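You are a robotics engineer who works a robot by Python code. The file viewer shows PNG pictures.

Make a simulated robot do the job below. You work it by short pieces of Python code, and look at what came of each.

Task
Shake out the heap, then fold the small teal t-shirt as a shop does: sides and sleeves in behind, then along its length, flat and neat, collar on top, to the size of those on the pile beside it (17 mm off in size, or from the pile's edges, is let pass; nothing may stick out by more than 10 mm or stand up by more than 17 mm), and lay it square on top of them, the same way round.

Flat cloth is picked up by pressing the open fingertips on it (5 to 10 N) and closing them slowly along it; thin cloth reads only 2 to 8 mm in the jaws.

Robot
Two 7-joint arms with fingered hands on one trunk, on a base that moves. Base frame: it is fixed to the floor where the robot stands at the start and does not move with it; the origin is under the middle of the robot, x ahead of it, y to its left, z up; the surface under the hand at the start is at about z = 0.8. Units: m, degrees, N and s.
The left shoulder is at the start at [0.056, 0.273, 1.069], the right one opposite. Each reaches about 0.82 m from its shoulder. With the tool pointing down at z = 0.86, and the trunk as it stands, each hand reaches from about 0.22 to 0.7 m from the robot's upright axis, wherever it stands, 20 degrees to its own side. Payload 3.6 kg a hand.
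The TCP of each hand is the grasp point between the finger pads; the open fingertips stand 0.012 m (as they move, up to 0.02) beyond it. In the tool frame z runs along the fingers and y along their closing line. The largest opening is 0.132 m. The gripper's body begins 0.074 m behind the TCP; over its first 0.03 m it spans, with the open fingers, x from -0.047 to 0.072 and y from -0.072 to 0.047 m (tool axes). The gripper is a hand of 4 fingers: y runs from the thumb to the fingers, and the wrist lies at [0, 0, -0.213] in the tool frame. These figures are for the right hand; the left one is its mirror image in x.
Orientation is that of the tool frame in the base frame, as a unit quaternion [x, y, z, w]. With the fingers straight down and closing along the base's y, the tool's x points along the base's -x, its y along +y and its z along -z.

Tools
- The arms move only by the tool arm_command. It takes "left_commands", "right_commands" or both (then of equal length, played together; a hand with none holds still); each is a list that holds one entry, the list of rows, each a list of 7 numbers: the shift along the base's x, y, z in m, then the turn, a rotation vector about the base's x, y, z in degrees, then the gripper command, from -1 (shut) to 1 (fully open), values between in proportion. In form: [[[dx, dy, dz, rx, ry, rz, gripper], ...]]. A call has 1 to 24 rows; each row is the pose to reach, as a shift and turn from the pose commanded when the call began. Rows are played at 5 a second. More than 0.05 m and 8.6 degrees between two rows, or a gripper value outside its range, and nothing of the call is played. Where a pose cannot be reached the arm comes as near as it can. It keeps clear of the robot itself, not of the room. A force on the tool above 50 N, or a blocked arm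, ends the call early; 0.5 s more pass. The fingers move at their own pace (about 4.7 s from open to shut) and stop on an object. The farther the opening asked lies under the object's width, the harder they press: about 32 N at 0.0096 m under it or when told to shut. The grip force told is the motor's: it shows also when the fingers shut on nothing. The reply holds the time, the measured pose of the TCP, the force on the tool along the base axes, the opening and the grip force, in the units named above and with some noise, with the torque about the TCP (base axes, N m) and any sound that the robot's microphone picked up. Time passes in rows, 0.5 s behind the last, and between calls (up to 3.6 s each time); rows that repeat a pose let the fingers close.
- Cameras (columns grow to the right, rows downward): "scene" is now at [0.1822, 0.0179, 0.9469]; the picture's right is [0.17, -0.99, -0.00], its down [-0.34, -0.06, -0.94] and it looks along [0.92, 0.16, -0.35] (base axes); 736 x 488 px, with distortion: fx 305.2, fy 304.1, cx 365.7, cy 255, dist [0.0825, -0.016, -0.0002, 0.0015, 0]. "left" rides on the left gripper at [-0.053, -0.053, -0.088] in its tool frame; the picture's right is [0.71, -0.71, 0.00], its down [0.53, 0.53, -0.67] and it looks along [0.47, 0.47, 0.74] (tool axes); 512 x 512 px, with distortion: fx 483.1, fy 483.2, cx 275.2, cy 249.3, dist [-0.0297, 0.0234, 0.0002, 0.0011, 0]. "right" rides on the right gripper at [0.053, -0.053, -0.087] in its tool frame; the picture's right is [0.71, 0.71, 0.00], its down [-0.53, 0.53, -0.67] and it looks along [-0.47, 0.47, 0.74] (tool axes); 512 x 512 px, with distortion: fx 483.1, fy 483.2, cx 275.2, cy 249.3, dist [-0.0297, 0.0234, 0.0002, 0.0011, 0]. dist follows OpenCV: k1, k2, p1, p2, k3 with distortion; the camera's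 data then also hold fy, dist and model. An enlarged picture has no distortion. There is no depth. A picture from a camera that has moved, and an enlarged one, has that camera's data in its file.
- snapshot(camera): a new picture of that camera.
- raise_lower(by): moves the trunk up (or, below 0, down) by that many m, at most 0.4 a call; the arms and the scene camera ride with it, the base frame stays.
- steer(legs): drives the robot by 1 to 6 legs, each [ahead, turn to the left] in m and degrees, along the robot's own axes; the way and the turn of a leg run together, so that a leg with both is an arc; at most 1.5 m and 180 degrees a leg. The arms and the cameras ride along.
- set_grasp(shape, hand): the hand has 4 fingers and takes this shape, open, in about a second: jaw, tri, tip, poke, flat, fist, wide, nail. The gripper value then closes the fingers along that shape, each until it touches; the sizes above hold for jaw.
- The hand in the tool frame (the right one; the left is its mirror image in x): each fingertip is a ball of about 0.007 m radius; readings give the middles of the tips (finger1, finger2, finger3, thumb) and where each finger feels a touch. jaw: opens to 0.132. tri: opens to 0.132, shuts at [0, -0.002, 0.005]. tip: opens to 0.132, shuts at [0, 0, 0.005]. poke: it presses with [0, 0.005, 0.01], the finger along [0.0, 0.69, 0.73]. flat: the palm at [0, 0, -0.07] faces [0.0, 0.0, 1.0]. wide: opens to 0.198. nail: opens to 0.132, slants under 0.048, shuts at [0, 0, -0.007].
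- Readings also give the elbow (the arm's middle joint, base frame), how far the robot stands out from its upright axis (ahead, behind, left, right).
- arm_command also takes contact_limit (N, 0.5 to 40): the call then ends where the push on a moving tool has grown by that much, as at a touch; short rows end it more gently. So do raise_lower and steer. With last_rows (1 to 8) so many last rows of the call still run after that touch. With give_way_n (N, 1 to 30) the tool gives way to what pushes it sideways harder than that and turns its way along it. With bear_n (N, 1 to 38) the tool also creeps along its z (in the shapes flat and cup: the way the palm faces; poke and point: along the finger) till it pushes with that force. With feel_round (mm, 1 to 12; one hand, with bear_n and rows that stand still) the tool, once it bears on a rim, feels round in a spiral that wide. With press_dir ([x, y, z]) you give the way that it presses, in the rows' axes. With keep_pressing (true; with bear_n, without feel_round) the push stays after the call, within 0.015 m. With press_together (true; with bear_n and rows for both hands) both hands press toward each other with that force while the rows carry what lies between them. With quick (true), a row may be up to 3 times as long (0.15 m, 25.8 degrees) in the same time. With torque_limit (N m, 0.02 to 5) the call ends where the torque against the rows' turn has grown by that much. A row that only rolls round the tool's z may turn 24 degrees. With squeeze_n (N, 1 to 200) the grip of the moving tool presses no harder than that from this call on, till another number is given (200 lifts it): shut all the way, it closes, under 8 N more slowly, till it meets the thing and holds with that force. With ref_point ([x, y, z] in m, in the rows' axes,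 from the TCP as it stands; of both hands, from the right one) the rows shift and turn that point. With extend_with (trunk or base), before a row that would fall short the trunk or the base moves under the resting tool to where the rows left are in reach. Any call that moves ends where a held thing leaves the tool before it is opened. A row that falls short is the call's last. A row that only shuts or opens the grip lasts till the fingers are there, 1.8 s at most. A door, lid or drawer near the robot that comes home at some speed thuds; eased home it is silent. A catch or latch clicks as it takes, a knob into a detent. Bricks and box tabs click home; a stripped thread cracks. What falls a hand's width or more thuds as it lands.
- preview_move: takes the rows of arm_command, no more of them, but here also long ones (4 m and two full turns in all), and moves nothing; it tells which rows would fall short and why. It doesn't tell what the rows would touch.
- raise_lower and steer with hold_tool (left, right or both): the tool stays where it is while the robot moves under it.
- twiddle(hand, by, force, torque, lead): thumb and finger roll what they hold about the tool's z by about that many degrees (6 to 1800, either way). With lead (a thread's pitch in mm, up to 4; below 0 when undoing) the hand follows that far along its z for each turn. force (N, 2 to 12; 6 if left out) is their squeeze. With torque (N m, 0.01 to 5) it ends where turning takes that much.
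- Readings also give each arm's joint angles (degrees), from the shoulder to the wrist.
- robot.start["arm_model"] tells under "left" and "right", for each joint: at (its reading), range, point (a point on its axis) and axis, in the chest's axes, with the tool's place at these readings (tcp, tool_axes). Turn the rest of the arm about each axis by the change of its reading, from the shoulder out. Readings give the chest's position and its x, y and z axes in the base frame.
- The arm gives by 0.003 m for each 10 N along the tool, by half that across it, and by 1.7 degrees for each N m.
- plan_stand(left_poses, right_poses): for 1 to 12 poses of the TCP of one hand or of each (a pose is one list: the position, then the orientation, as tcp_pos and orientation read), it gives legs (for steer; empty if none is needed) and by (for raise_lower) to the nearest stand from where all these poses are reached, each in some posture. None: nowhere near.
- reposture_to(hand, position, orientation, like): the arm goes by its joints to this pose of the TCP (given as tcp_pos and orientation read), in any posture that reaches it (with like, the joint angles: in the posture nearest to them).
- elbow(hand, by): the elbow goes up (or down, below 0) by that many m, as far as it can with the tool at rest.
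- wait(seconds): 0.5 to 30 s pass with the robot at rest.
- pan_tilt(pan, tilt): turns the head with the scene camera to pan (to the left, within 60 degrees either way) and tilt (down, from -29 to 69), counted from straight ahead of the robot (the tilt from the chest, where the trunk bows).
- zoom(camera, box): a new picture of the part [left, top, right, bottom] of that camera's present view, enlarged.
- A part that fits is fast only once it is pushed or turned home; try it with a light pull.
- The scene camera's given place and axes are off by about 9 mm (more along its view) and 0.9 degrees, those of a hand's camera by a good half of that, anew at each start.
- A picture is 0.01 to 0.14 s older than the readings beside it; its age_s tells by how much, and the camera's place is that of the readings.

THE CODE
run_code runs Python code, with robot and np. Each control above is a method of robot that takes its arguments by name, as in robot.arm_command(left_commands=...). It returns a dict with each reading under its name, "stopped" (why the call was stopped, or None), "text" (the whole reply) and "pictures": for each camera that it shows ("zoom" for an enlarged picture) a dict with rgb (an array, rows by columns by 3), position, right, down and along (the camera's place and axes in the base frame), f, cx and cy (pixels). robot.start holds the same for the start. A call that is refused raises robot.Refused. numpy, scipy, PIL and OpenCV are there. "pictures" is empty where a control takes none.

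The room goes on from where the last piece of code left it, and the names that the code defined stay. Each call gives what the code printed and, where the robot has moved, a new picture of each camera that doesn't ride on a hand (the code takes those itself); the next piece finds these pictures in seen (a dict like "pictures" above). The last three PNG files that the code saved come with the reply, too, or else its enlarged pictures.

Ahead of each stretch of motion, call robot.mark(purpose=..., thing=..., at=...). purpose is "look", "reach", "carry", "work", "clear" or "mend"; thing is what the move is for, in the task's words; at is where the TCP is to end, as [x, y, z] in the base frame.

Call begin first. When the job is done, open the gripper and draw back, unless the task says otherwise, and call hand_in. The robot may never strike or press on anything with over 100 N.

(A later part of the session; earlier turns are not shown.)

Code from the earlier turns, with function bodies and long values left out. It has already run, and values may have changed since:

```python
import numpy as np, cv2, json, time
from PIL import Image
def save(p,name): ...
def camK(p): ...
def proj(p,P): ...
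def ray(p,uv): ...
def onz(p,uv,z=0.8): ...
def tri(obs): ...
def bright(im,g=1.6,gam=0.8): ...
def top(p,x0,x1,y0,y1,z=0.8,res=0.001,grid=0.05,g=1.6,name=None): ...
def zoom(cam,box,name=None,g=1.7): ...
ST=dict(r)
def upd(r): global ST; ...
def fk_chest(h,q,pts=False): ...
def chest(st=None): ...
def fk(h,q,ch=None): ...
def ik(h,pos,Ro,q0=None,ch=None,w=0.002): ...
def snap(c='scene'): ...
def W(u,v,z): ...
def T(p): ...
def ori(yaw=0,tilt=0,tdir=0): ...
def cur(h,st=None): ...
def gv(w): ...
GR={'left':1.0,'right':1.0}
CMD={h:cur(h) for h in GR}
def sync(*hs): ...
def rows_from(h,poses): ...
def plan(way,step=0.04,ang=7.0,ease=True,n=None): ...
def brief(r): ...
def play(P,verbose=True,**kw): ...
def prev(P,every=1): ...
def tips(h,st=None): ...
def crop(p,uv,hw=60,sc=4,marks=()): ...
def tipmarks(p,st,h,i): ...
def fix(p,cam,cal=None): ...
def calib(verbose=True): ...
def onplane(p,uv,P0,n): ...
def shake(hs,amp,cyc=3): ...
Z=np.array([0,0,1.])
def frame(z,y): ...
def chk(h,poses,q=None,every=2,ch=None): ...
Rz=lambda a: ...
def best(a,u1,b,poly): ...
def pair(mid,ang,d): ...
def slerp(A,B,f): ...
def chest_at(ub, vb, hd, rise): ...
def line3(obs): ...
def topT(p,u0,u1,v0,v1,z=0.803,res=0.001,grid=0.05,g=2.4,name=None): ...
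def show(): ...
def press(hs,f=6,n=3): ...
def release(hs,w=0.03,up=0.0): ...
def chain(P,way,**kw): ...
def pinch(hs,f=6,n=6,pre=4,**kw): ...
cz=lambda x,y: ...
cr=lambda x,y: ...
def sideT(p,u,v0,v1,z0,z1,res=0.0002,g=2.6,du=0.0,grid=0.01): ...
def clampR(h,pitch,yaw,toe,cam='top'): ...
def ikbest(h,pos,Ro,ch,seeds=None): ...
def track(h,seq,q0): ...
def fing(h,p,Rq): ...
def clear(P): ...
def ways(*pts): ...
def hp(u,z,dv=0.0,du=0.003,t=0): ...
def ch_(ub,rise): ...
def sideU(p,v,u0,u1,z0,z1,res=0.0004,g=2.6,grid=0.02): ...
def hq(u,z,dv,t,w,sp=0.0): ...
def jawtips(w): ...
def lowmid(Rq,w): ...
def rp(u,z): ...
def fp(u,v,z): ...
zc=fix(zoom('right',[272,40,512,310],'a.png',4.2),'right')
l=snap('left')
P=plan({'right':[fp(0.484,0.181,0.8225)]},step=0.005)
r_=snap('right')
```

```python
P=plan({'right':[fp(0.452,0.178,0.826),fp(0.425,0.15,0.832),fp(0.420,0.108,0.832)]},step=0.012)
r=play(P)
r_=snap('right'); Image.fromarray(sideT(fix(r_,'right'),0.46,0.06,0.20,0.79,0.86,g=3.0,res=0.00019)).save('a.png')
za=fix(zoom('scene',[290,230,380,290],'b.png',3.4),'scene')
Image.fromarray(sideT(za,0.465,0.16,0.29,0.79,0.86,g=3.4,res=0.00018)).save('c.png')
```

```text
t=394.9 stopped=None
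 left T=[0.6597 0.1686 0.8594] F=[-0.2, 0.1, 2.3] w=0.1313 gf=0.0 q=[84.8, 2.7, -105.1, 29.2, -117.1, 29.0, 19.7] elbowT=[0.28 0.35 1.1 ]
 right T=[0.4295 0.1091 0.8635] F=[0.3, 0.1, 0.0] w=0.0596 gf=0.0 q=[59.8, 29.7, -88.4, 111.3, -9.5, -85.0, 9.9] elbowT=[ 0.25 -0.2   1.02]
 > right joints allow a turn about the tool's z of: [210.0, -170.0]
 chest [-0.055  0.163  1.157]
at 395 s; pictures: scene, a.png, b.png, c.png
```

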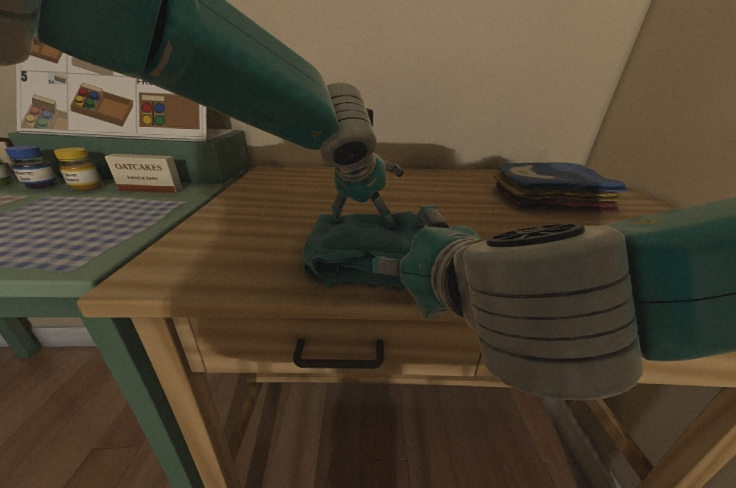

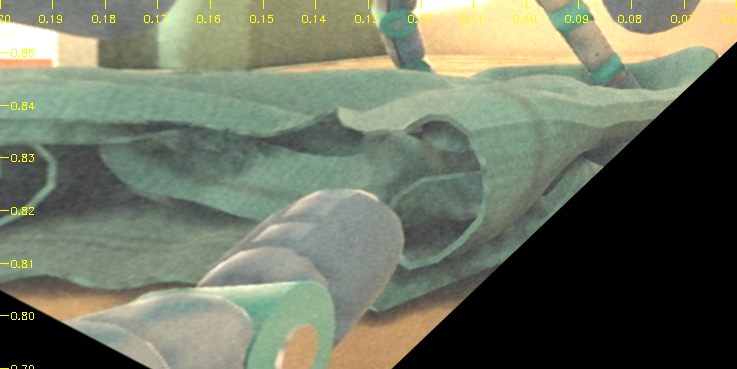

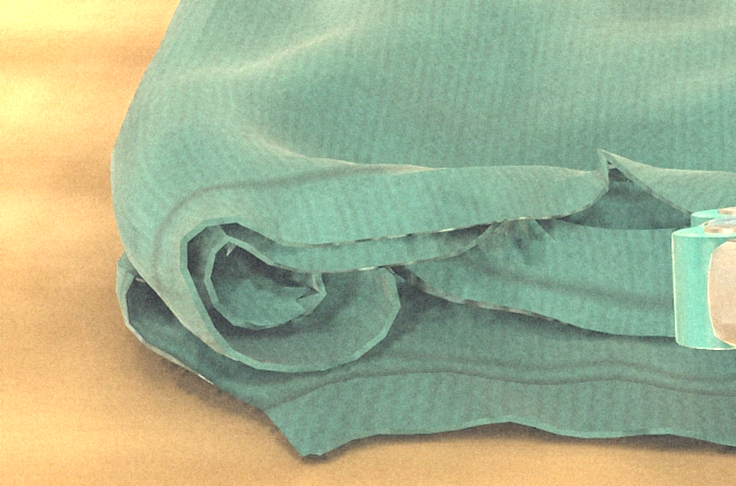

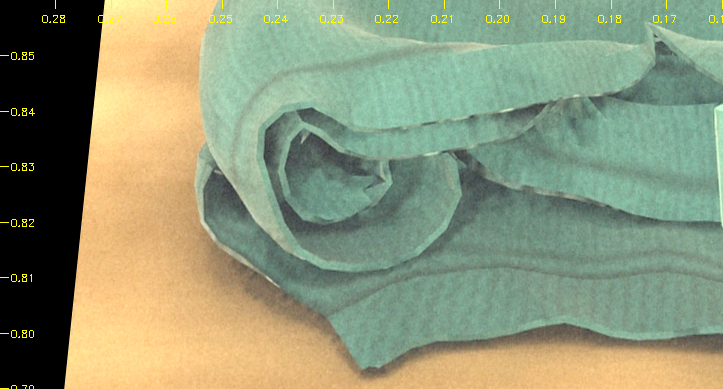

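```python
robot.mark(purpose='reach',thing='hem corners of the teal t-shirt, to press them flat',at=W(0.49,0.24,0.89).tolist())
pl,Rl=CMD['left']; pr,Rr0=CMD['right']
P=plan({'left':[(pl+W(-0.003,0,0.03),Rl,1.0),(W(0.56,0.22,0.915),ori(112,25,0),gv(0.08)),(W(0.49,0.25,0.905),ori(90),gv(0.06))],
        'right':[(pr+W(0,0,0.015),Rr0,gv(0.06)),(W(0.45,0.09,0.895),ori(3,35,0),gv(0.06)),(W(0.49,0.09,0.905),ori(0),gv(0.06))]},step=0.025,ang=7.5)
pv=prev(P)
if 'every row is in reach' in pv['text']:
    r=play(P)
    r=upd(robot.set_grasp(shape='fist',hand='left')); r=upd(robot.set_grasp(shape='fist',hand='right')); brief(r)
    print(r['left_fingertips'],r['right_fingertips'])
    l=snap('left'); r_=snap('right')
    Image.fromarray(np.hstack([bright(l['rgb'],2.2),bright(r_['rgb'],2.2)])).save('a.png')
    zs=zoom('scene',[255,150,465,300],'b.png',3.0)
```

```text
every row is in reach
left fingertips at the last pose, as now bent (base frame): [[0.445, 0.383, 0.899], [0.381, 0.301, 0.899], [0.463, 0.238, 0.899], [0.526, 0.32, 0.899]]
right fingertips at the last pose, as now bent (base frame): [[0.439, 0.147, 0.897], [0.47, 0.188, 0.897], [0.511, 0.157, 0.896], [0.48, 0.115, 0.897]]
t=399.8 stopped=None
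 left T=[0.4895 0.2493 0.9036] F=[0.1, 0.0, 0.0] w=0.0607 gf=0.0 q=[88.4, 25.8, -84.0, 62.8, -85.2, 79.6, 53.5] elbowT=[0.3  0.46 1.17]
 right T=[0.4902 0.0896 0.9019] F=[0.2, 0.1, 0.2] w=0.0596 gf=0.1 q=[77.5, 20.6, -61.4, 61.0, 74.3, -92.6, -37.3] elbowT=[ 0.29 -0.12  1.11]
 > left joints allow a turn about the tool's z of: [220.0, -120.0]
 > right joints allow a turn about the tool's z of: [230.0, -130.0]
 chest [-0.055  0.163  1.157]
t=403.0 stopped=None
 left T=[0.4895 0.2494 0.9035] F=[0.2, -0.1, 0.0] w=0.0000 gf=0.0 q=[88.4, 25.8, -84.0, 62.8, -85.2, 79.6, 53.5] elbowT=[0.3  0.46 1.17]
 right T=[0.4902 0.0895 0.9019] F=[0.1, 0.2, 0.0] w=0.0000 gf=0.2 q=[77.5, 20.6, -61.4, 61.0, 74.3, -92.6, -37.3] elbowT=[ 0.29 -0.12  1.11]
 chest [-0.055  0.163  1.157]
[[-0.005, 0.0005, -0.013], [0.0003, 0.0058, -0.0123], [0.0042, 0.0001, -0.0142], [-0.0002, 0.0033, -0.0242]] [[0.0034, 0.0007, -0.0048], [-0.0006, 0.0063, -0.0009], [-0.0023, 0.0, -0.0058], [0.0004, 0.0068, -0.0135]]
at 403 s; pictures: scene, a.png, b.png
```

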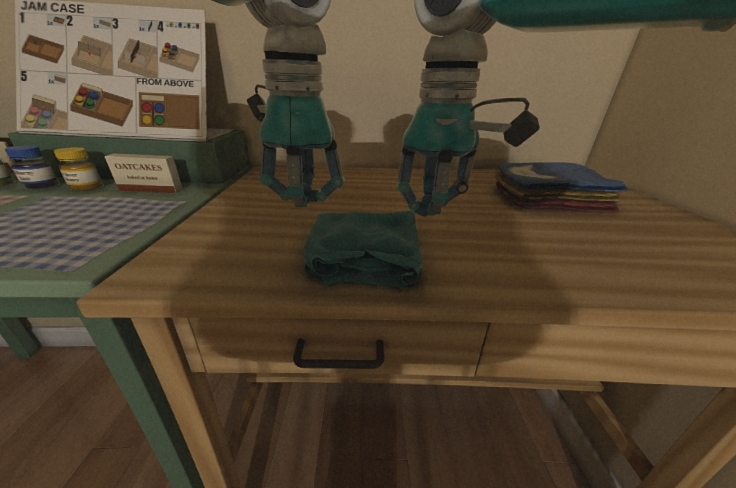

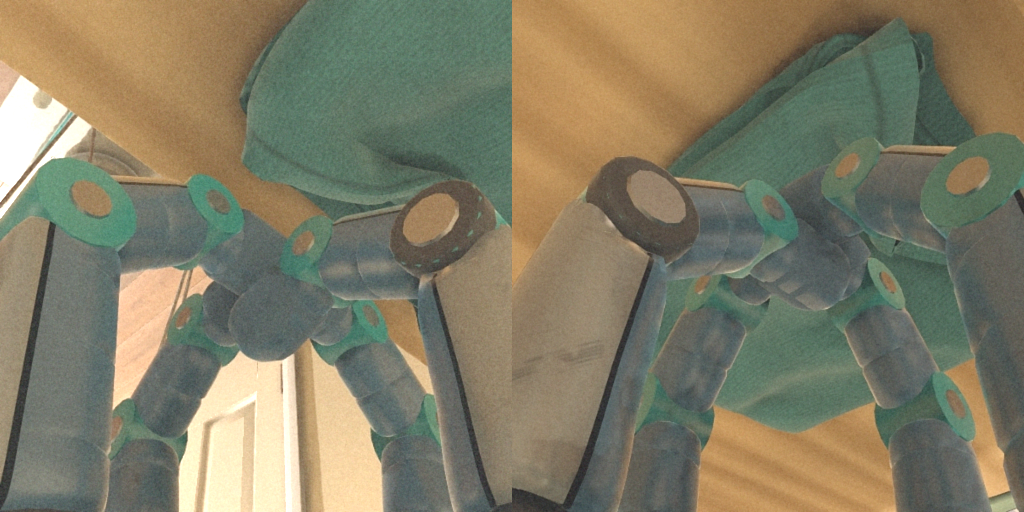

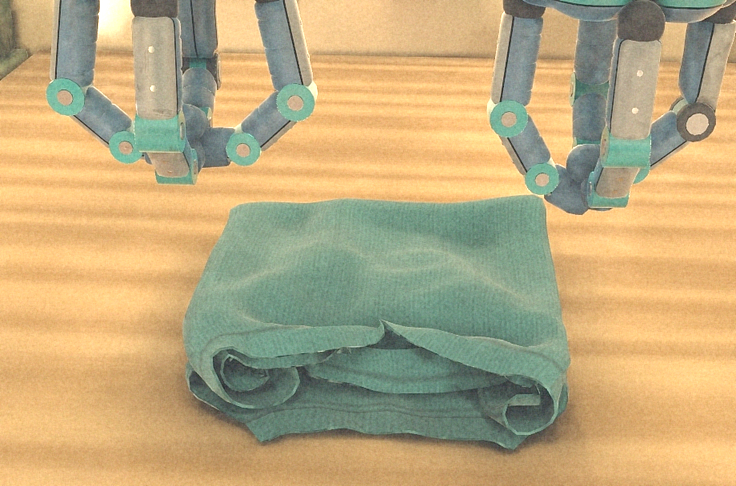

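```python
S0=fix(zs,'scene')
robot.mark(purpose='work',thing='hem corners of the teal t-shirt',at=W(0.485,0.234,0.812).tolist())
gl,gr=GR['left'],GR['right']
P=plan({'left':[(W(0.485,0.235,0.86),ori(90),gl),(W(0.485,0.235,0.824),ori(90),gl)],'right':[(W(0.482,0.108,0.86),ori(0),gr),(W(0.482,0.108,0.826),ori(0),gr)]},step=0.014)
pv=prev(P)
if 'every row is in reach' in pv['text']:
    r=play(P); print(r['left_fingertips'],r['right_fingertips'])
    zs=zoom('scene',[275,200,445,313],'a.png',3.0)
    r=play({h:[(CMD[h][0],CMD[h][1],GR[h])]*7 for h in('left','right')},bear_n=20); print(r['left_fingertips'],r['right_fingertips'])
    zs=zoom('scene',[275,200,445,313],'b.png',3.0)
```

```text
every row is in reach
left fingertips at the last pose, as now bent (base frame): [[0.45, 0.3, 0.836], [0.445, 0.294, 0.835], [0.451, 0.291, 0.836], [0.447, 0.294, 0.847]]
right fingertips at the last pose, as now bent (base frame): [[0.462, 0.168, 0.827], [0.464, 0.176, 0.824], [0.468, 0.169, 0.828], [0.464, 0.176, 0.837]]
t=405.9 stopped=None
 left T=[0.4852 0.2345 0.8234] F=[-0.2, 0.1, -0.2] w=0.0000 gf=0.1 q=[82.2, 18.8, -87.0, 55.4, -88.9, 73.1, 52.3] elbowT=[0.29 0.43 1.12]
 right T=[0.4826 0.1076 0.8229] F=[0.0, 0.0, 0.4] w=0.0000 gf=0.2 q=[72.2, 14.4, -64.5, 54.4, 69.6, -85.2, -38.7] elbowT=[ 0.28 -0.1   1.07]
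 > left joints allow a turn about the tool's z of: [220.0, -120.0]
 > right joints allow a turn about the tool's z of: [220.0, -130.0]
 chest [-0.055  0.163  1.157]
[[-0.0054, -0.0002, -0.0158], [-0.0011, 0.0065, -0.0138], [0.0055, -0.0004, -0.0145], [-0.0001, 0.0046, -0.0253]] [[0.0049, 0.0001, -0.0136], [0.0003, 0.0062, -0.0134], [-0.0039, -0.0004, -0.014], [-0.0002, 0.0075, -0.0237]]
t=407.8 stopped=None
 left T=[0.4852 0.2341 0.7982] F=[-0.8, 1.9, 15.3] w=0.0000 gf=0.0 q=[79.9, 16.3, -87.7, 51.1, -89.8, 70.9, 50.4] elbowT=[0.29 0.43 1.1 ]
 right T=[0.4828 0.1084 0.7998] F=[-1.7, -2.9, 17.4] w=0.0000 gf=0.0 q=[70.5, 12.5, -65.1, 50.7, 68.0, -82.0, -40.5] elbowT=[ 0.28 -0.09  1.06]
 > left joints allow a turn about the tool's z of: [220.0, -120.0]
 > right joints allow a turn about the tool's z of: [220.0, -130.0]
 chest [-0.058  0.163  1.157]
[[-0.0054, -0.0002, -0.0158], [-0.0011, 0.0065, -0.0138], [0.0055, -0.0004, -0.0145], [-0.0009, 0.0056, -0.0262]] [[0.0055, 0.0003, -0.0166], [0.0004, 0.0066, -0.0147], [-0.0048, 0.0007, -0.0164], [0.0006, 0.0071, -0.0272]]
at 409 s; pictures: scene, a.png, b.png
```

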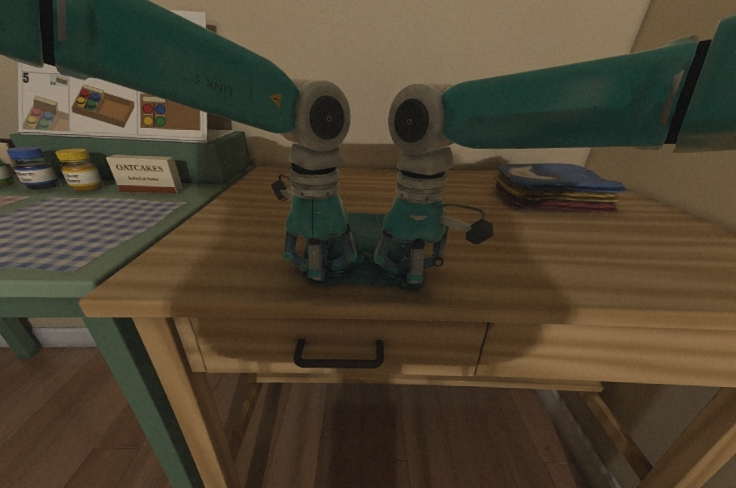

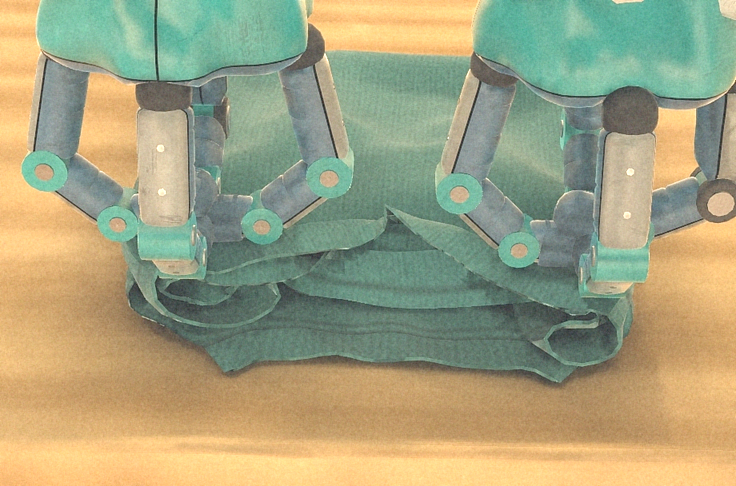

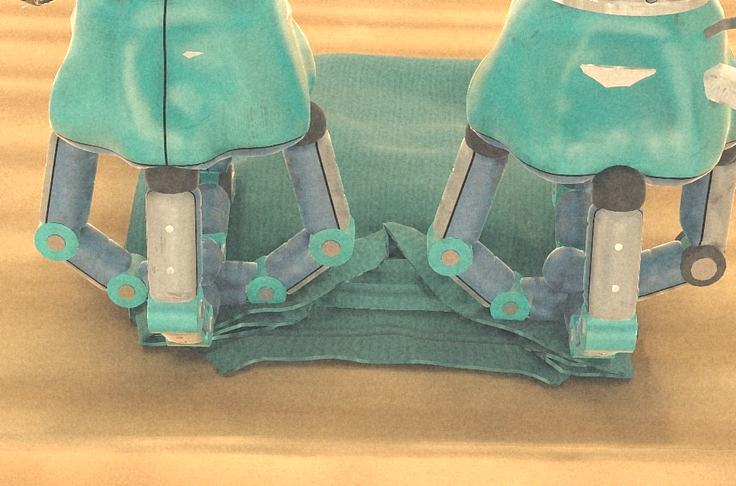

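```python
r=play({h:[(CMD[h][0],CMD[h][1],GR[h])]*10 for h in('left','right')},bear_n=22)
P=plan({h:[(CMD[h][0]+Z*0.055,CMD[h][1],GR[h])] for h in('left','right')},step=0.014)
r=play(P)
zs=zoom('scene',[275,200,445,313],'a.png',3.0); S1=fix(zs,'scene')
Image.fromarray(np.vstack([sideT(S0,0.465,0.07,0.29,0.79,0.865,g=3.2,res=0.00025),sideT(S1,0.465,0.07,0.29,0.79,0.865,g=3.2,res=0.00025)])).save('b.png')
```

```text
t=411.4 stopped=None
 left T=[0.4854 0.2341 0.797 ] F=[-2.0, 2.3, 20.0] w=0.0000 gf=0.0 q=[79.7, 16.1, -87.8, 50.7, -89.9, 70.7, 50.1] elbowT=[0.29 0.42 1.1 ]
 right T=[0.4827 0.1083 0.7993] F=[-1.5, -2.2, 22.1] w=0.0000 gf=0.1 q=[70.4, 12.5, -65.0, 50.7, 67.9, -81.8, -40.5] elbowT=[ 0.28 -0.09  1.06]
 > left joints allow a turn about the tool's z of: [220.0, -120.0]
 > right joints allow a turn about the tool's z of: [220.0, -130.0]
 chest [-0.059  0.163  1.157]
OFF left 0.012701574705523765 0.5374176691779519
t=414.0 stopped=None
 left T=[0.4854 0.2343 0.8393] F=[0.1, 0.0, 0.1] w=0.0000 gf=0.1 q=[83.5, 20.0, -86.4, 57.3, -88.3, 74.4, 53.1] elbowT=[0.29 0.44 1.13]
 right T=[0.4825 0.1078 0.8419] F=[0.2, 0.5, 0.0] w=0.0000 gf=0.1 q=[73.0, 15.4, -62.8, 56.5, 69.6, -87.7, -37.8] elbowT=[ 0.28 -0.1   1.08]
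 > left joints allow a turn about the tool's z of: [220.0, -120.0]
 > right joints allow a turn about the tool's z of: [220.0, -130.0]
 chest [-0.055  0.163  1.157]
at 414 s; pictures: scene, a.png, b.png
```

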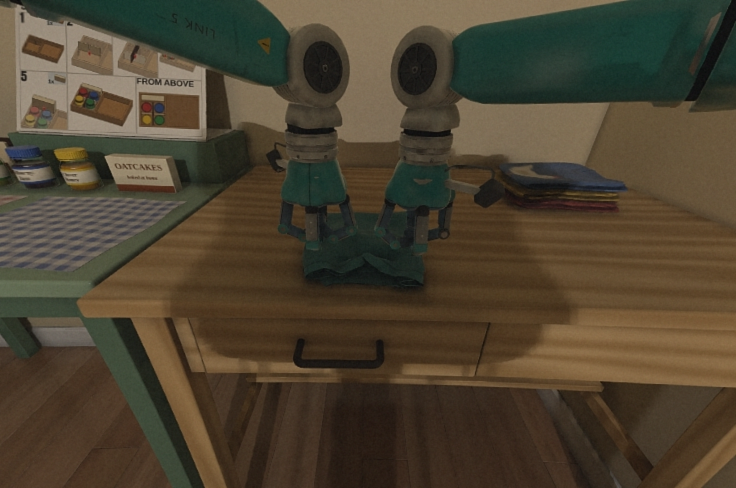

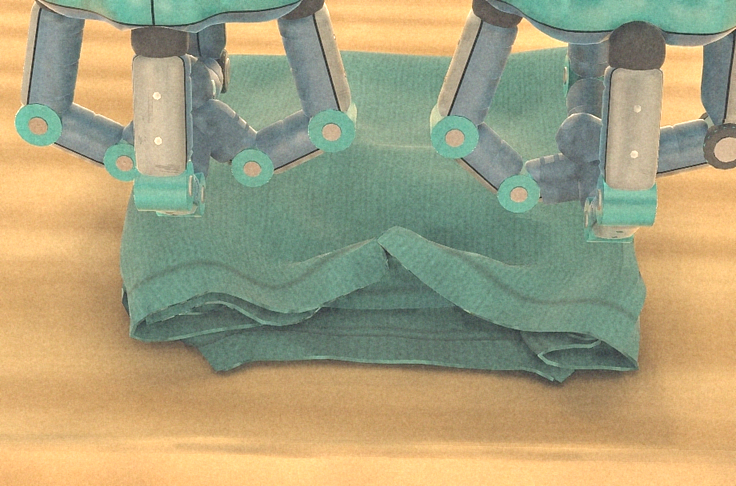

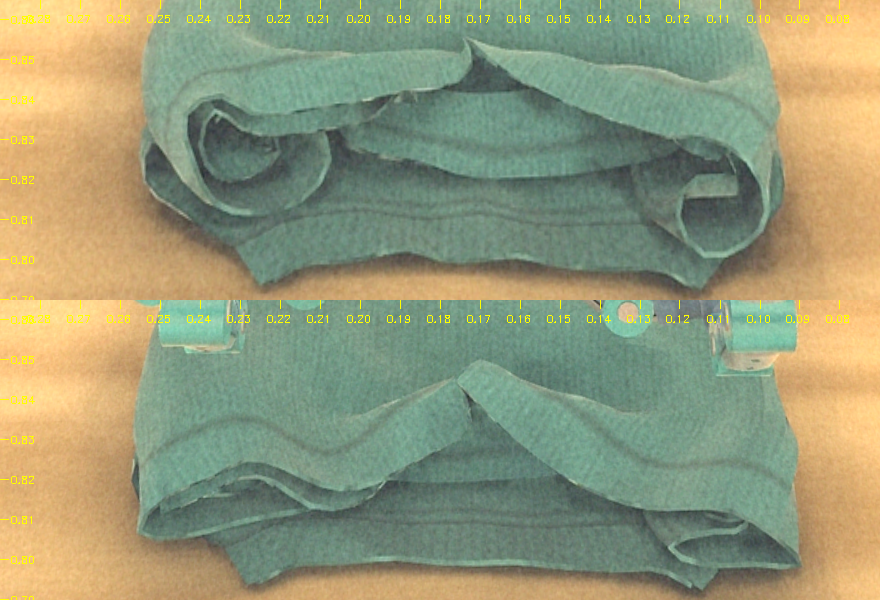

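```python
l=snap('left'); r_=snap('right')
topT(S0,0.42,0.70,0.05,0.30,z=0.822,res=0.0005,grid=0.02,name='a.png',g=3.0)
c,v=ray(S0,[(230,207),(548,197),(390,200),(205,275),(558,275),(186,330),(568,350)])
for z in(0.82,0.83): print(z,T(onz(S0,[(230,207),(548,197),(390,200),(205,275),(558,275),(186,330),(568,350)],z)).round(3).tolist())
print(T([*ST['robot x, y, heading'][:2],0]))
```

```text
0.82 [[0.669, 0.267, 0.82], [0.697, 0.073, 0.82], [0.686, 0.171, 0.82], [0.575, 0.266, 0.82], [0.585, 0.082, 0.82], [0.516, 0.265, 0.82], [0.506, 0.088, 0.82]]
0.83 [[0.644, 0.263, 0.83], [0.671, 0.077, 0.83], [0.661, 0.171, 0.83], [0.555, 0.262, 0.83], [0.564, 0.086, 0.83], [0.498, 0.261, 0.83], [0.488, 0.092, 0.83]]
[-0.05913727  0.1634782   0.        ]
at 414 s; pictures: a.png
```

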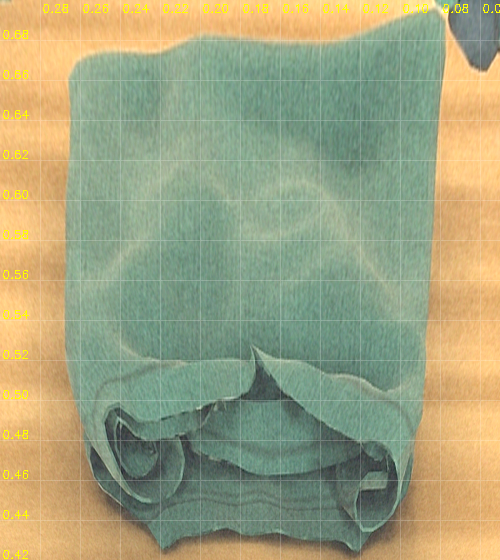

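```python
OR={'left':ori(90),'right':ori(0)}
def pat(tg,zc=0.808,zup=0.845,f=20,n=9,other=None,verbose=False):
    """tg {hand:(u,v)}; other {hand:pos} goes along without pressing"""
    way={}
    for h,(u,v) in tg.items():
        p=CMD[h][0]; way[h]=[(np.r_[p[:2],max(p[2],zup)],CMD[h][1],GR[h]),(W(u,v,zup),OR[h],GR[h]),(W(u,v,zc),OR[h],GR[h])]
    for h,q in (other or {}).items():
        p=CMD[h][0]; way[h]=[(np.r_[p[:2],max(p[2],zup)],CMD[h][1],GR[h]),(q,OR[h],GR[h]),(q,OR[h],GR[h])]
    P=plan(way,step=0.02)
    pv=robot.preview_move(**{h+'_commands':[rows_from(h,P[h][:24])] for h in P})
    if 'every row is in reach' not in pv['text']: print(pv['text']); return None
    r=play(P,verbose=False)
    if r['stopped']: brief(r); return None
    r=play({h:[(CMD[h][0],CMD[h][1],GR[h])]*n for h in tg},bear_n=f,verbose=verbose)
    for h in tg:
        fz=r[h+'_contact_force'][2]; print(h,T(r[h+'_tcp_pos']).round(4),r[h+'_contact_force'],r['stopped'])
        CMD[h]=(CMD[h][0]-Z*0.0006*fz,CMD[h][1])
    return r
robot.mark(purpose='work',thing='side folds of the teal t-shirt',at=W(0.536,0.249,0.80).tolist())
r=pat({'left':(0.536,0.249),'right':(0.536,0.099)})
if r:
    r=play(plan({h:[(np.r_[CMD[h][0][:2],0.85],CMD[h][1],GR[h])] for h in OR},step=0.02))
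    zs=zoom('scene',[275,190,445,303],'a.png',3.0)
```

```text
right hand would fall short: row 5, 6 (row 5: the arm is stretched; short by 0.01 m and 0.0 degrees; the last pose is in reach with the trunk moved by -0.05 m; with extend_with the robot looks for a place from which the rows are in reach)
left fingertips at the last pose, as now bent (base frame): [[0.499, 0.322, 0.842], [0.493, 0.315, 0.837], [0.5, 0.308, 0.841], [0.499, 0.316, 0.856]]
right fingertips at the last pose, as now bent (base frame): [[0.512, 0.166, 0.831], [0.518, 0.175, 0.829], [0.525, 0.168, 0.831], [0.518, 0.174, 0.842]]
at 414 s; pictures: scene
```

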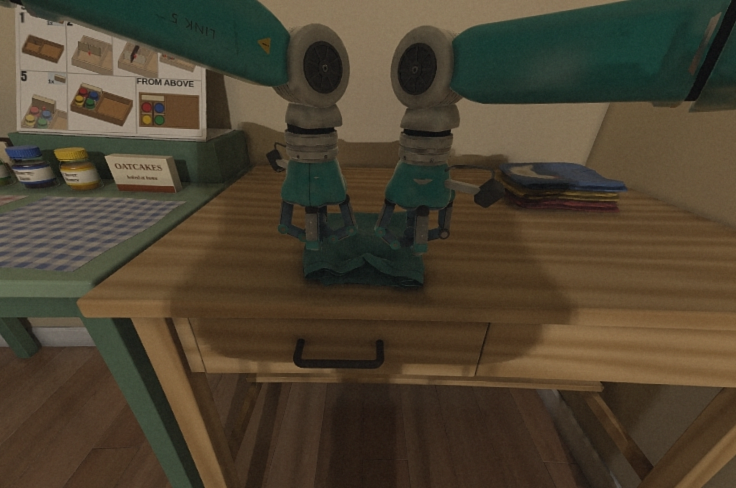

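```python
robot.mark(purpose='work',thing='length fold of the teal t-shirt',at=W(0.645,0.248,0.80).tolist())
r=upd(robot.steer(legs=[[0.15,0]])); brief(r); sync()
l=snap('left'); r_=snap('right')
topT(fix(l,'left'),0.54,0.70,0.05,0.30,z=0.82,res=0.0005,grid=0.02,name='a.png',g=2.4)
topT(fix(r_,'right'),0.54,0.70,0.05,0.30,z=0.82,res=0.0005,grid=0.02,name='b.png',g=2.4)
zs=zoom('scene',[230,190,500,370],'c.png',3.0)
```

```text
t=416.0 stopped=None
 left T=[0.6343 0.2351 0.8387] F=[-0.2, 0.5, -0.4] w=0.0000 gf=0.0 q=[83.5, 20.0, -86.5, 57.3, -88.3, 74.4, 53.1] elbowT=[0.44 0.44 1.13]
 right T=[0.6313 0.1082 0.8423] F=[0.2, 0.4, 0.0] w=0.0000 gf=0.0 q=[73.0, 15.4, -62.8, 56.6, 69.6, -87.7, -37.8] elbowT=[ 0.43 -0.1   1.08]
 chest [0.094 0.164 1.157]
at 416 s; pictures: scene, a.png, b.png, c.png
```

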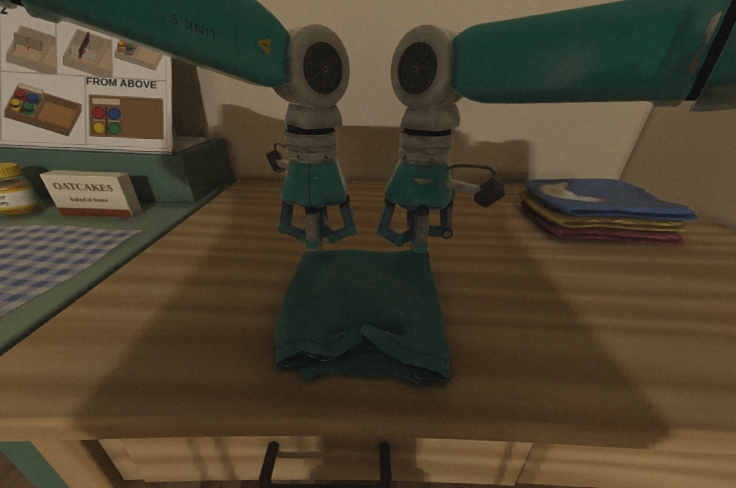

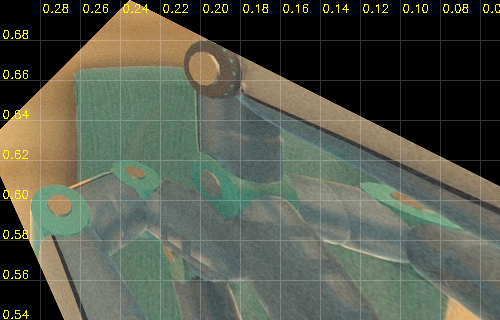

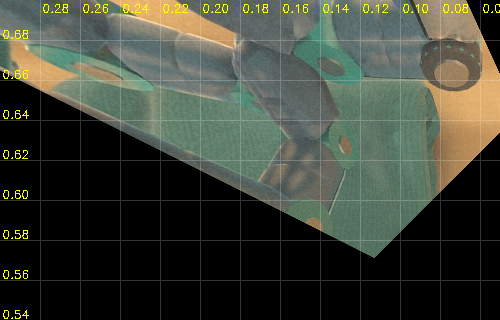

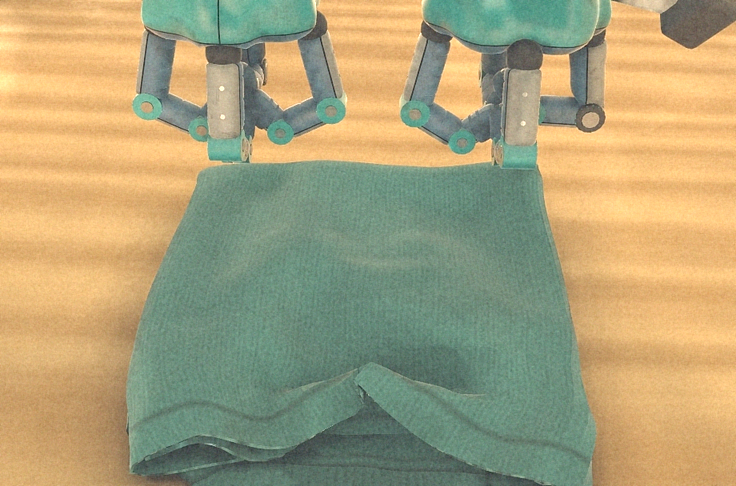

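```python
r=pat({'left':(0.652,0.249),'right':(0.646,0.096)},zup=0.838,zc=0.806,verbose=True)
if r:
    zs=zoom('scene',[230,190,500,370],'a.png',3.0)
    r=pat({'left':(0.655,0.198),'right':(0.490,0.168)},zup=0.842,zc=0.803)
    zs=zoom('scene',[230,190,500,370],'b.png',3.0)
```

```text
t=420.3 stopped=None
 left T=[0.6504 0.2476 0.7838] F=[-2.2, 0.0, 7.7] w=0.0000 gf=0.1 q=[78.4, 13.3, -87.2, 41.5, -88.7, 70.5, 43.0] elbowT=[0.43 0.41 1.09]
 right T=[0.646  0.097  0.7837] F=[-1.2, -2.3, 20.3] w=0.0000 gf=0.2 q=[70.3, 9.8, -63.3, 41.4, 67.6, -80.0, -47.4] elbowT=[ 0.42 -0.08  1.06]
 > left joints allow a turn about the tool's z of: [210.0, -130.0]
 > right joints allow a turn about the tool's z of: [230.0, -120.0]
 chest [0.091 0.164 1.157]
left [0.6504 0.2476 0.7838] [-2.2, 0.0, 7.7] None
right [0.646  0.097  0.7837] [-1.2, -2.3, 20.3] None
left [0.6551 0.2002 0.7839] [2.0, -0.9, 7.0] None
right [0.4901 0.1674 0.7858] [-0.9, -1.6, 11.6] None
at 426 s; pictures: scene, a.png, b.png
```

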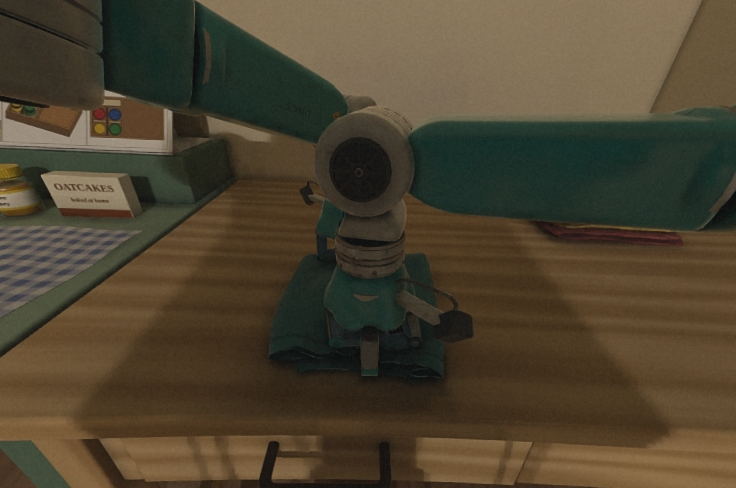

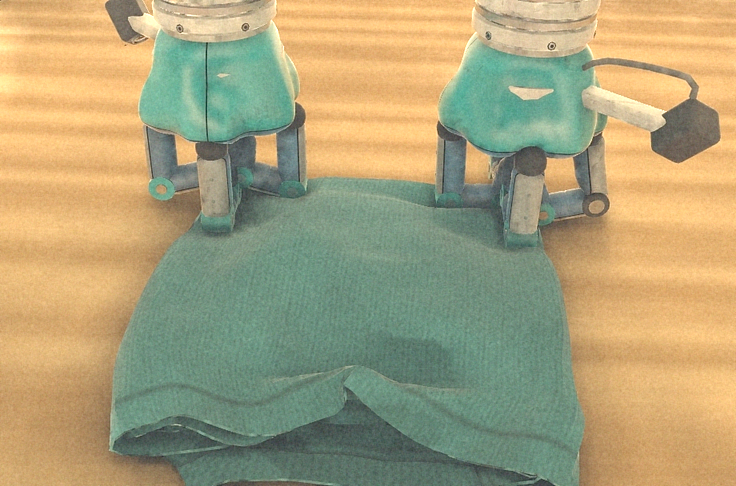

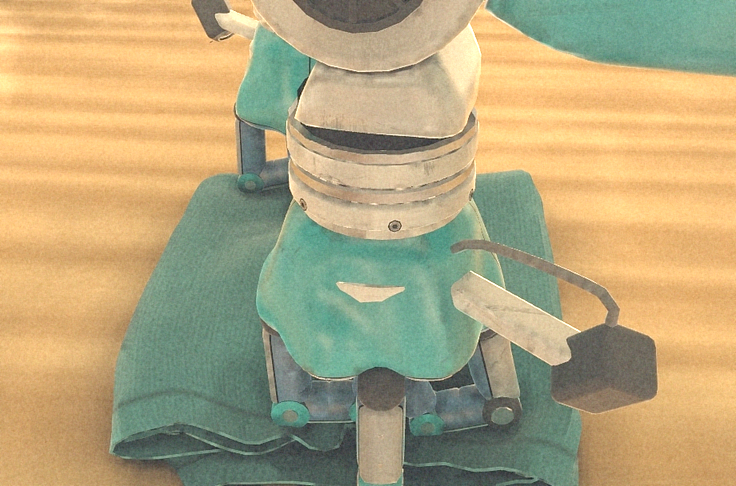

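```python
print(r['text'])
r=play({h:[(CMD[h][0],CMD[h][1],GR[h])]*6 for h in OR},bear_n=20)
print(r['left_fingertips'],r['right_fingertips'])
```

```text
time: 425.4
left_tcp_pos: [0.6239, 0.2829, 0.7839]
left_orientation: [0.752, -0.659, 0.0, 0.0]
left_contact_force: [2.0, -0.9, 7.0]
left_mean force: [0.44, 0.05, 2.58]
left_moment: [0.05, 0.18, 0.01]
left_width: 0.0
left_grasp_force: 0.1
left_shape: fist
left_fingertips: [[-0.0102, 0.0002, -0.0581], [-0.0002, 0.0019, -0.0482], [0.0102, -0.0002, -0.0587], [0.0002, -0.01, -0.0508]]
left_joint angles: [80.4, -3.6, -85.4, 14.6, -86.3, 72.4, 32.7]
left_elbow: [0.363, 0.374, 1.0839]
left hand out of reach, approached as far as the arm can: row 4 (row 4: the arm is stretched; short by 0.0 m and 0.0 degrees)
right_tcp_pos: [0.4645, 0.2291, 0.7858]
right_orientation: [-0.064, 0.998, -0.008, 0.003]
right_contact_force: [-0.9, -1.6, 11.6]
right_mean force: [0.15, -0.03, 3.93]
right_moment: [-0.14, -0.04, 0.0]
right_width: 0.0
right_grasp_force: 0.1
right_shape: fist
right_fingertips: [[0.0099, 0.0001, -0.0581], [0.0, 0.002, -0.0508], [-0.009, 0.0007, -0.0581], [0.0003, -0.0099, -0.0429]]
right_joint angles: [62.1, 12.8, -69.3, 83.1, 60.0, -90.4, -11.7]
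right_elbow: [0.4161, -0.0529, 1.0169]
left joints allow a turn about the tool's z of: [0.0, 0.0]
right joints allow a turn about the tool's z of: [200.0, -160.0]
trunk travel left (down, up): [-0.434, 0.241]
robot x, y, heading: [0.0683, 0.1717, 7.6]
stands out: [0.65, 0.26, 0.36, 0.35]
chest position: [0.0709, 0.1742, 1.1575]
chest axes: [[0.9909, 0.132, -0.0253], [-0.132, 0.9912, 0.0002], [0.0251, 0.0032, 0.9997]]
head pan, tilt: [0.0, 30.1]
t=426.4 stopped=None
 left T=[0.6538 0.2002 0.7828] F=[3.2, -0.1, 12.3] w=0.0000 gf=0.1 q=[80.3, -4.5, -85.3, 12.8, -86.2, 72.5, 31.7] elbowT=[0.41 0.32 1.08]
 right T=[0.49   0.1671 0.7853] F=[0.4, -2.7, 19.2] w=0.0000 gf=0.0 q=[62.0, 12.8, -69.3, 82.9, 60.0, -90.3, -11.9] elbowT=[ 0.41 -0.11  1.02]
 > left hand out of reach, approached as far as the arm can: row 2 (row 2: the arm is stretched; short by 0.0 m and 0.0 degrees)
 > left joints allow a turn about the tool's z of: [0.0, -10.0]
 > right joints allow a turn about the tool's z of: [200.0, -160.0]
 chest [0.092 0.163 1.157]
[[-0.0102, 0.0002, -0.0581], [-0.0005, 0.0023, -0.0493], [0.0102, -0.0002, -0.0587], [0.0006, -0.0097, -0.0451]] [[0.0099, 0.0001, -0.0581], [0.0, 0.002, -0.0508], [-0.0083, -0.0001, -0.0574], [0.0003, -0.0099, -0.0429]]
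at 427 s; pictures: scene
```

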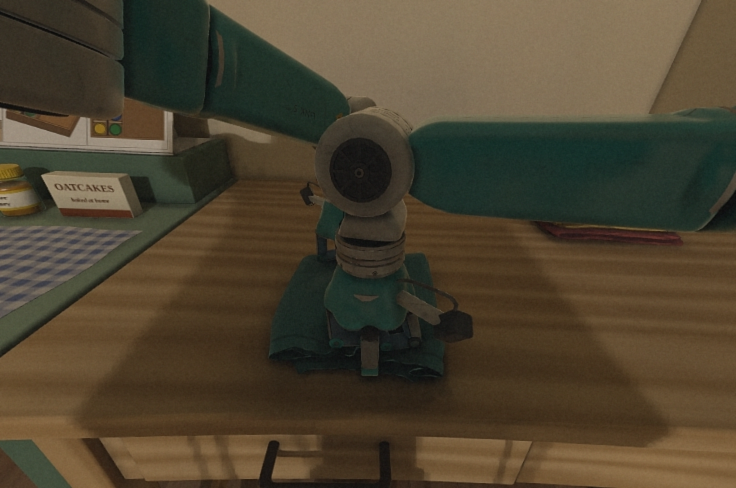

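```python
for h in OR: CMD[h]=(CMD[h][0]-Z*0.0006*r[h+'_contact_force'][2],OR[h])
robot.mark(purpose='work',thing='side folds of the teal t-shirt',at=W(0.565,0.249,0.785).tolist())
way={'left':[(W(0.650,0.200,0.825),OR['left'],GR['left']),(W(0.60,0.262,0.83),OR['left'],GR['left']),(W(0.566,0.251,0.825),OR['left'],GR['left'])],
     'right':[(W(0.49,0.167,0.825),OR['right'],GR['right']),(W(0.52,0.09,0.83),OR['right'],GR['right']),(W(0.566,0.096,0.825),OR['right'],GR['right'])]}
P=plan(way,step=0.02); pv=prev(P)
if 'every row is in reach' in pv['text']:
    r=play(P)
    zs=zoom('scene',[230,200,500,400],'a.png',3.0); S2=fix(zs,'scene')
    topT(S2,0.42,0.70,0.05,0.30,z=0.815,res=0.0005,grid=0.02,name='b.png',g=3.0)
```

```text
every row is in reach
left fingertips at the last pose, as now bent (base frame): [[0.529, 0.332, 0.883], [0.528, 0.322, 0.874], [0.531, 0.312, 0.883], [0.54, 0.323, 0.871]]
right fingertips at the last pose, as now bent (base frame): [[0.539, 0.167, 0.886], [0.549, 0.17, 0.88], [0.558, 0.169, 0.886], [0.55, 0.158, 0.871]]
t=429.7 stopped=None
 left T=[0.5675 0.2509 0.8256] F=[0.1, 0.1, -0.1] w=0.0000 gf=0.0 q=[82.1, 29.6, -90.0, 81.6, -92.8, 70.6, 68.5] elbowT=[0.44 0.49 1.14]
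 right T=[0.5663 0.0961 0.8286] F=[0.1, 0.3, 0.2] w=0.0000 gf=0.0 q=[65.4, 22.4, -63.0, 79.4, 66.0, -91.6, -25.0] elbowT=[ 0.42 -0.15  1.05]
 > left joints allow a turn about the tool's z of: [240.0, -100.0]
 > right joints allow a turn about the tool's z of: [220.0, -150.0]
 chest [0.094 0.164 1.158]
at 430 s; pictures: scene, a.png, b.png
```

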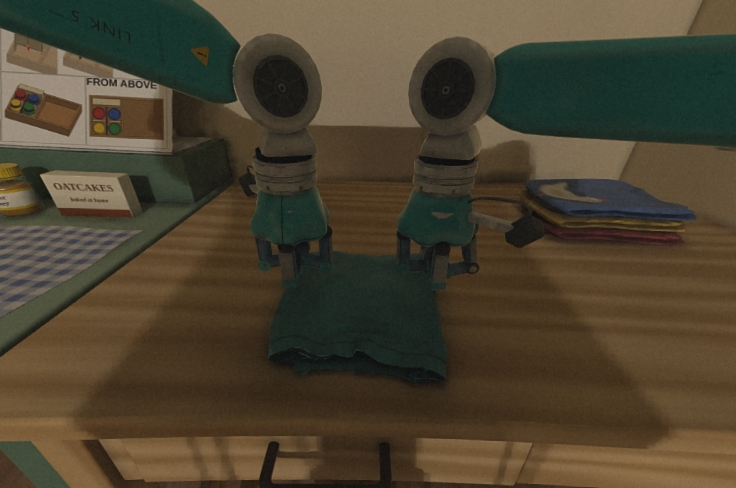

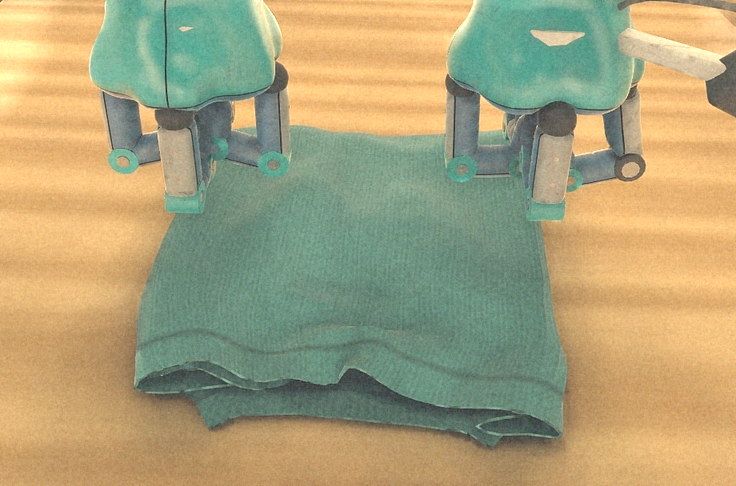

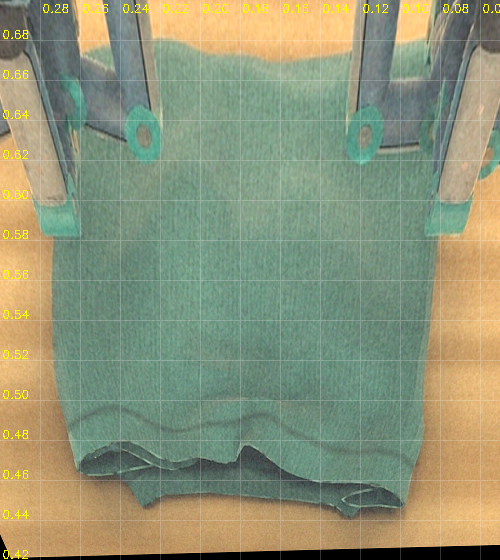

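```python
print('tips',T(onz(S2,[(213,427),(492,447)],0.804)).round(3).tolist(),'hem',T(onz(S2,[(135,388),(560,436)],0.810)).round(3).tolist())
P=plan({'left':[(W(0.566,0.255,0.790),OR['left'],GR['left'])],'right':[(W(0.564,0.100,0.792),OR['right'],GR['right'])]},step=0.015)
r=play(P,verbose=False)
r=play({h:[(CMD[h][0],CMD[h][1],GR[h])]*9 for h in OR},bear_n=18)
print({h:(r[h+'_mean force'],r[h+'_moment']) for h in OR})
zs=zoom('scene',[230,200,500,400],'a.png',3.0)
```

```text
tips [[0.456, 0.23, 0.804], [0.45, 0.122, 0.804]] hem [[0.469, 0.263, 0.81], [0.451, 0.097, 0.81]]
t=433.9 stopped=None
 left T=[0.5682 0.2537 0.7847] F=[-1.1, 1.7, 17.6] w=0.0000 gf=0.1 q=[78.2, 27.4, -91.7, 77.6, -95.8, 66.7, 67.2] elbowT=[0.44 0.49 1.11]
 right T=[0.5642 0.1012 0.7846] F=[-0.2, -1.2, 17.6] w=0.0000 gf=0.1 q=[62.1, 19.8, -65.1, 74.7, 62.6, -86.3, -27.0] elbowT=[ 0.41 -0.14  1.03]
 > left joints allow a turn about the tool's z of: [230.0, -110.0]
 > right joints allow a turn about the tool's z of: [230.0, -150.0]
 chest [0.091 0.164 1.158]
{'left': ([-0.78, 1.06, 13.65], [-0.16, -0.2, 0.01]), 'right': ([0.01, -0.4, 12.75], [0.28, 0.0, -0.02])}
at 434 s; pictures: scene, a.png
```

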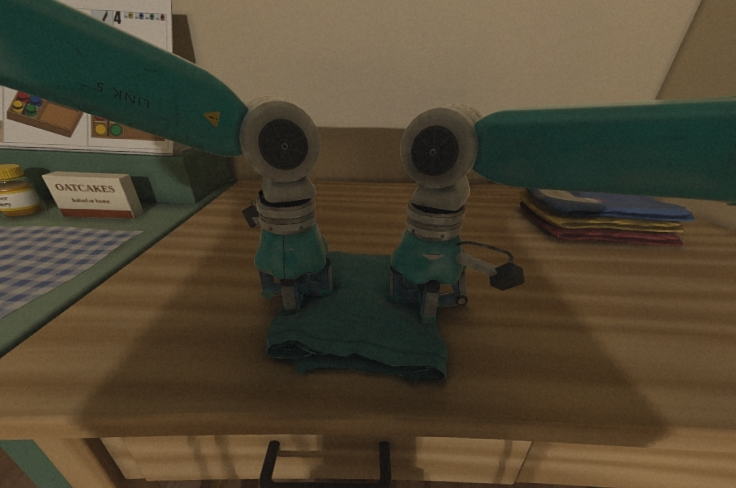

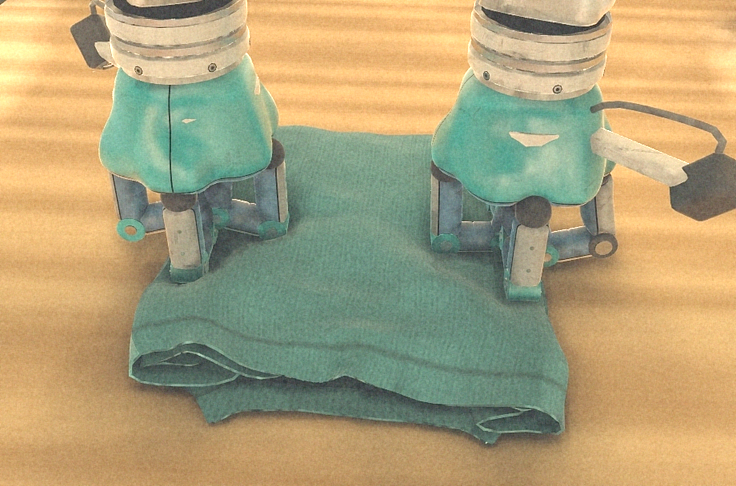

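```python
robot.mark(purpose='work',thing='folded teal t-shirt, to the table edge for a flat grip',at=W(0.478,0.254,0.786).tolist())
pl0,pr0=CMD['left'][0].copy(),CMD['right'][0].copy(); mid0=(pl0+pr0)/2
def slid(d,a): return {h:(mid0+Rz(a)@(p-mid0)+W(-d,0,0),Rz(a)@OR[h],GR[h]) for h,p in(('left',pl0),('right',pr0))}
seq=[slid(0,0)]*3+[slid(0.045*f,3*f) for f in(0.1,0.3,0.5,0.7,0.9,1.0)]
r=play({h:[s_[h] for s_ in seq] for h in OR},bear_n=4)
zs=zoom('scene',[230,230,500,440],'a.png',3.0); S3=fix(zs,'scene')
topT(S3,0.38,0.66,0.05,0.30,z=0.812,res=0.0005,grid=0.02,name='b.png',g=3.0)
```

```text
t=436.4 stopped=None
 left T=[0.5194 0.2547 0.7876] F=[1.1, -0.2, 3.5] w=0.0000 gf=0.1 q=[78.3, 30.7, -92.9, 90.2, -98.4, 67.9, 79.8] elbowT=[0.43 0.5  1.12]
 right T=[0.5235 0.1    0.787 ] F=[1.1, 1.0, 3.7] w=0.0000 gf=0.0 q=[59.8, 22.6, -66.3, 86.1, 61.7, -89.5, -22.3] elbowT=[ 0.4  -0.16  1.02]
 > left joints allow a turn about the tool's z of: [250.0, -90.0]
 > right joints allow a turn about the tool's z of: [230.0, -150.0]
 chest [0.094 0.164 1.158]
at 437 s; pictures: scene, a.png, b.png
```

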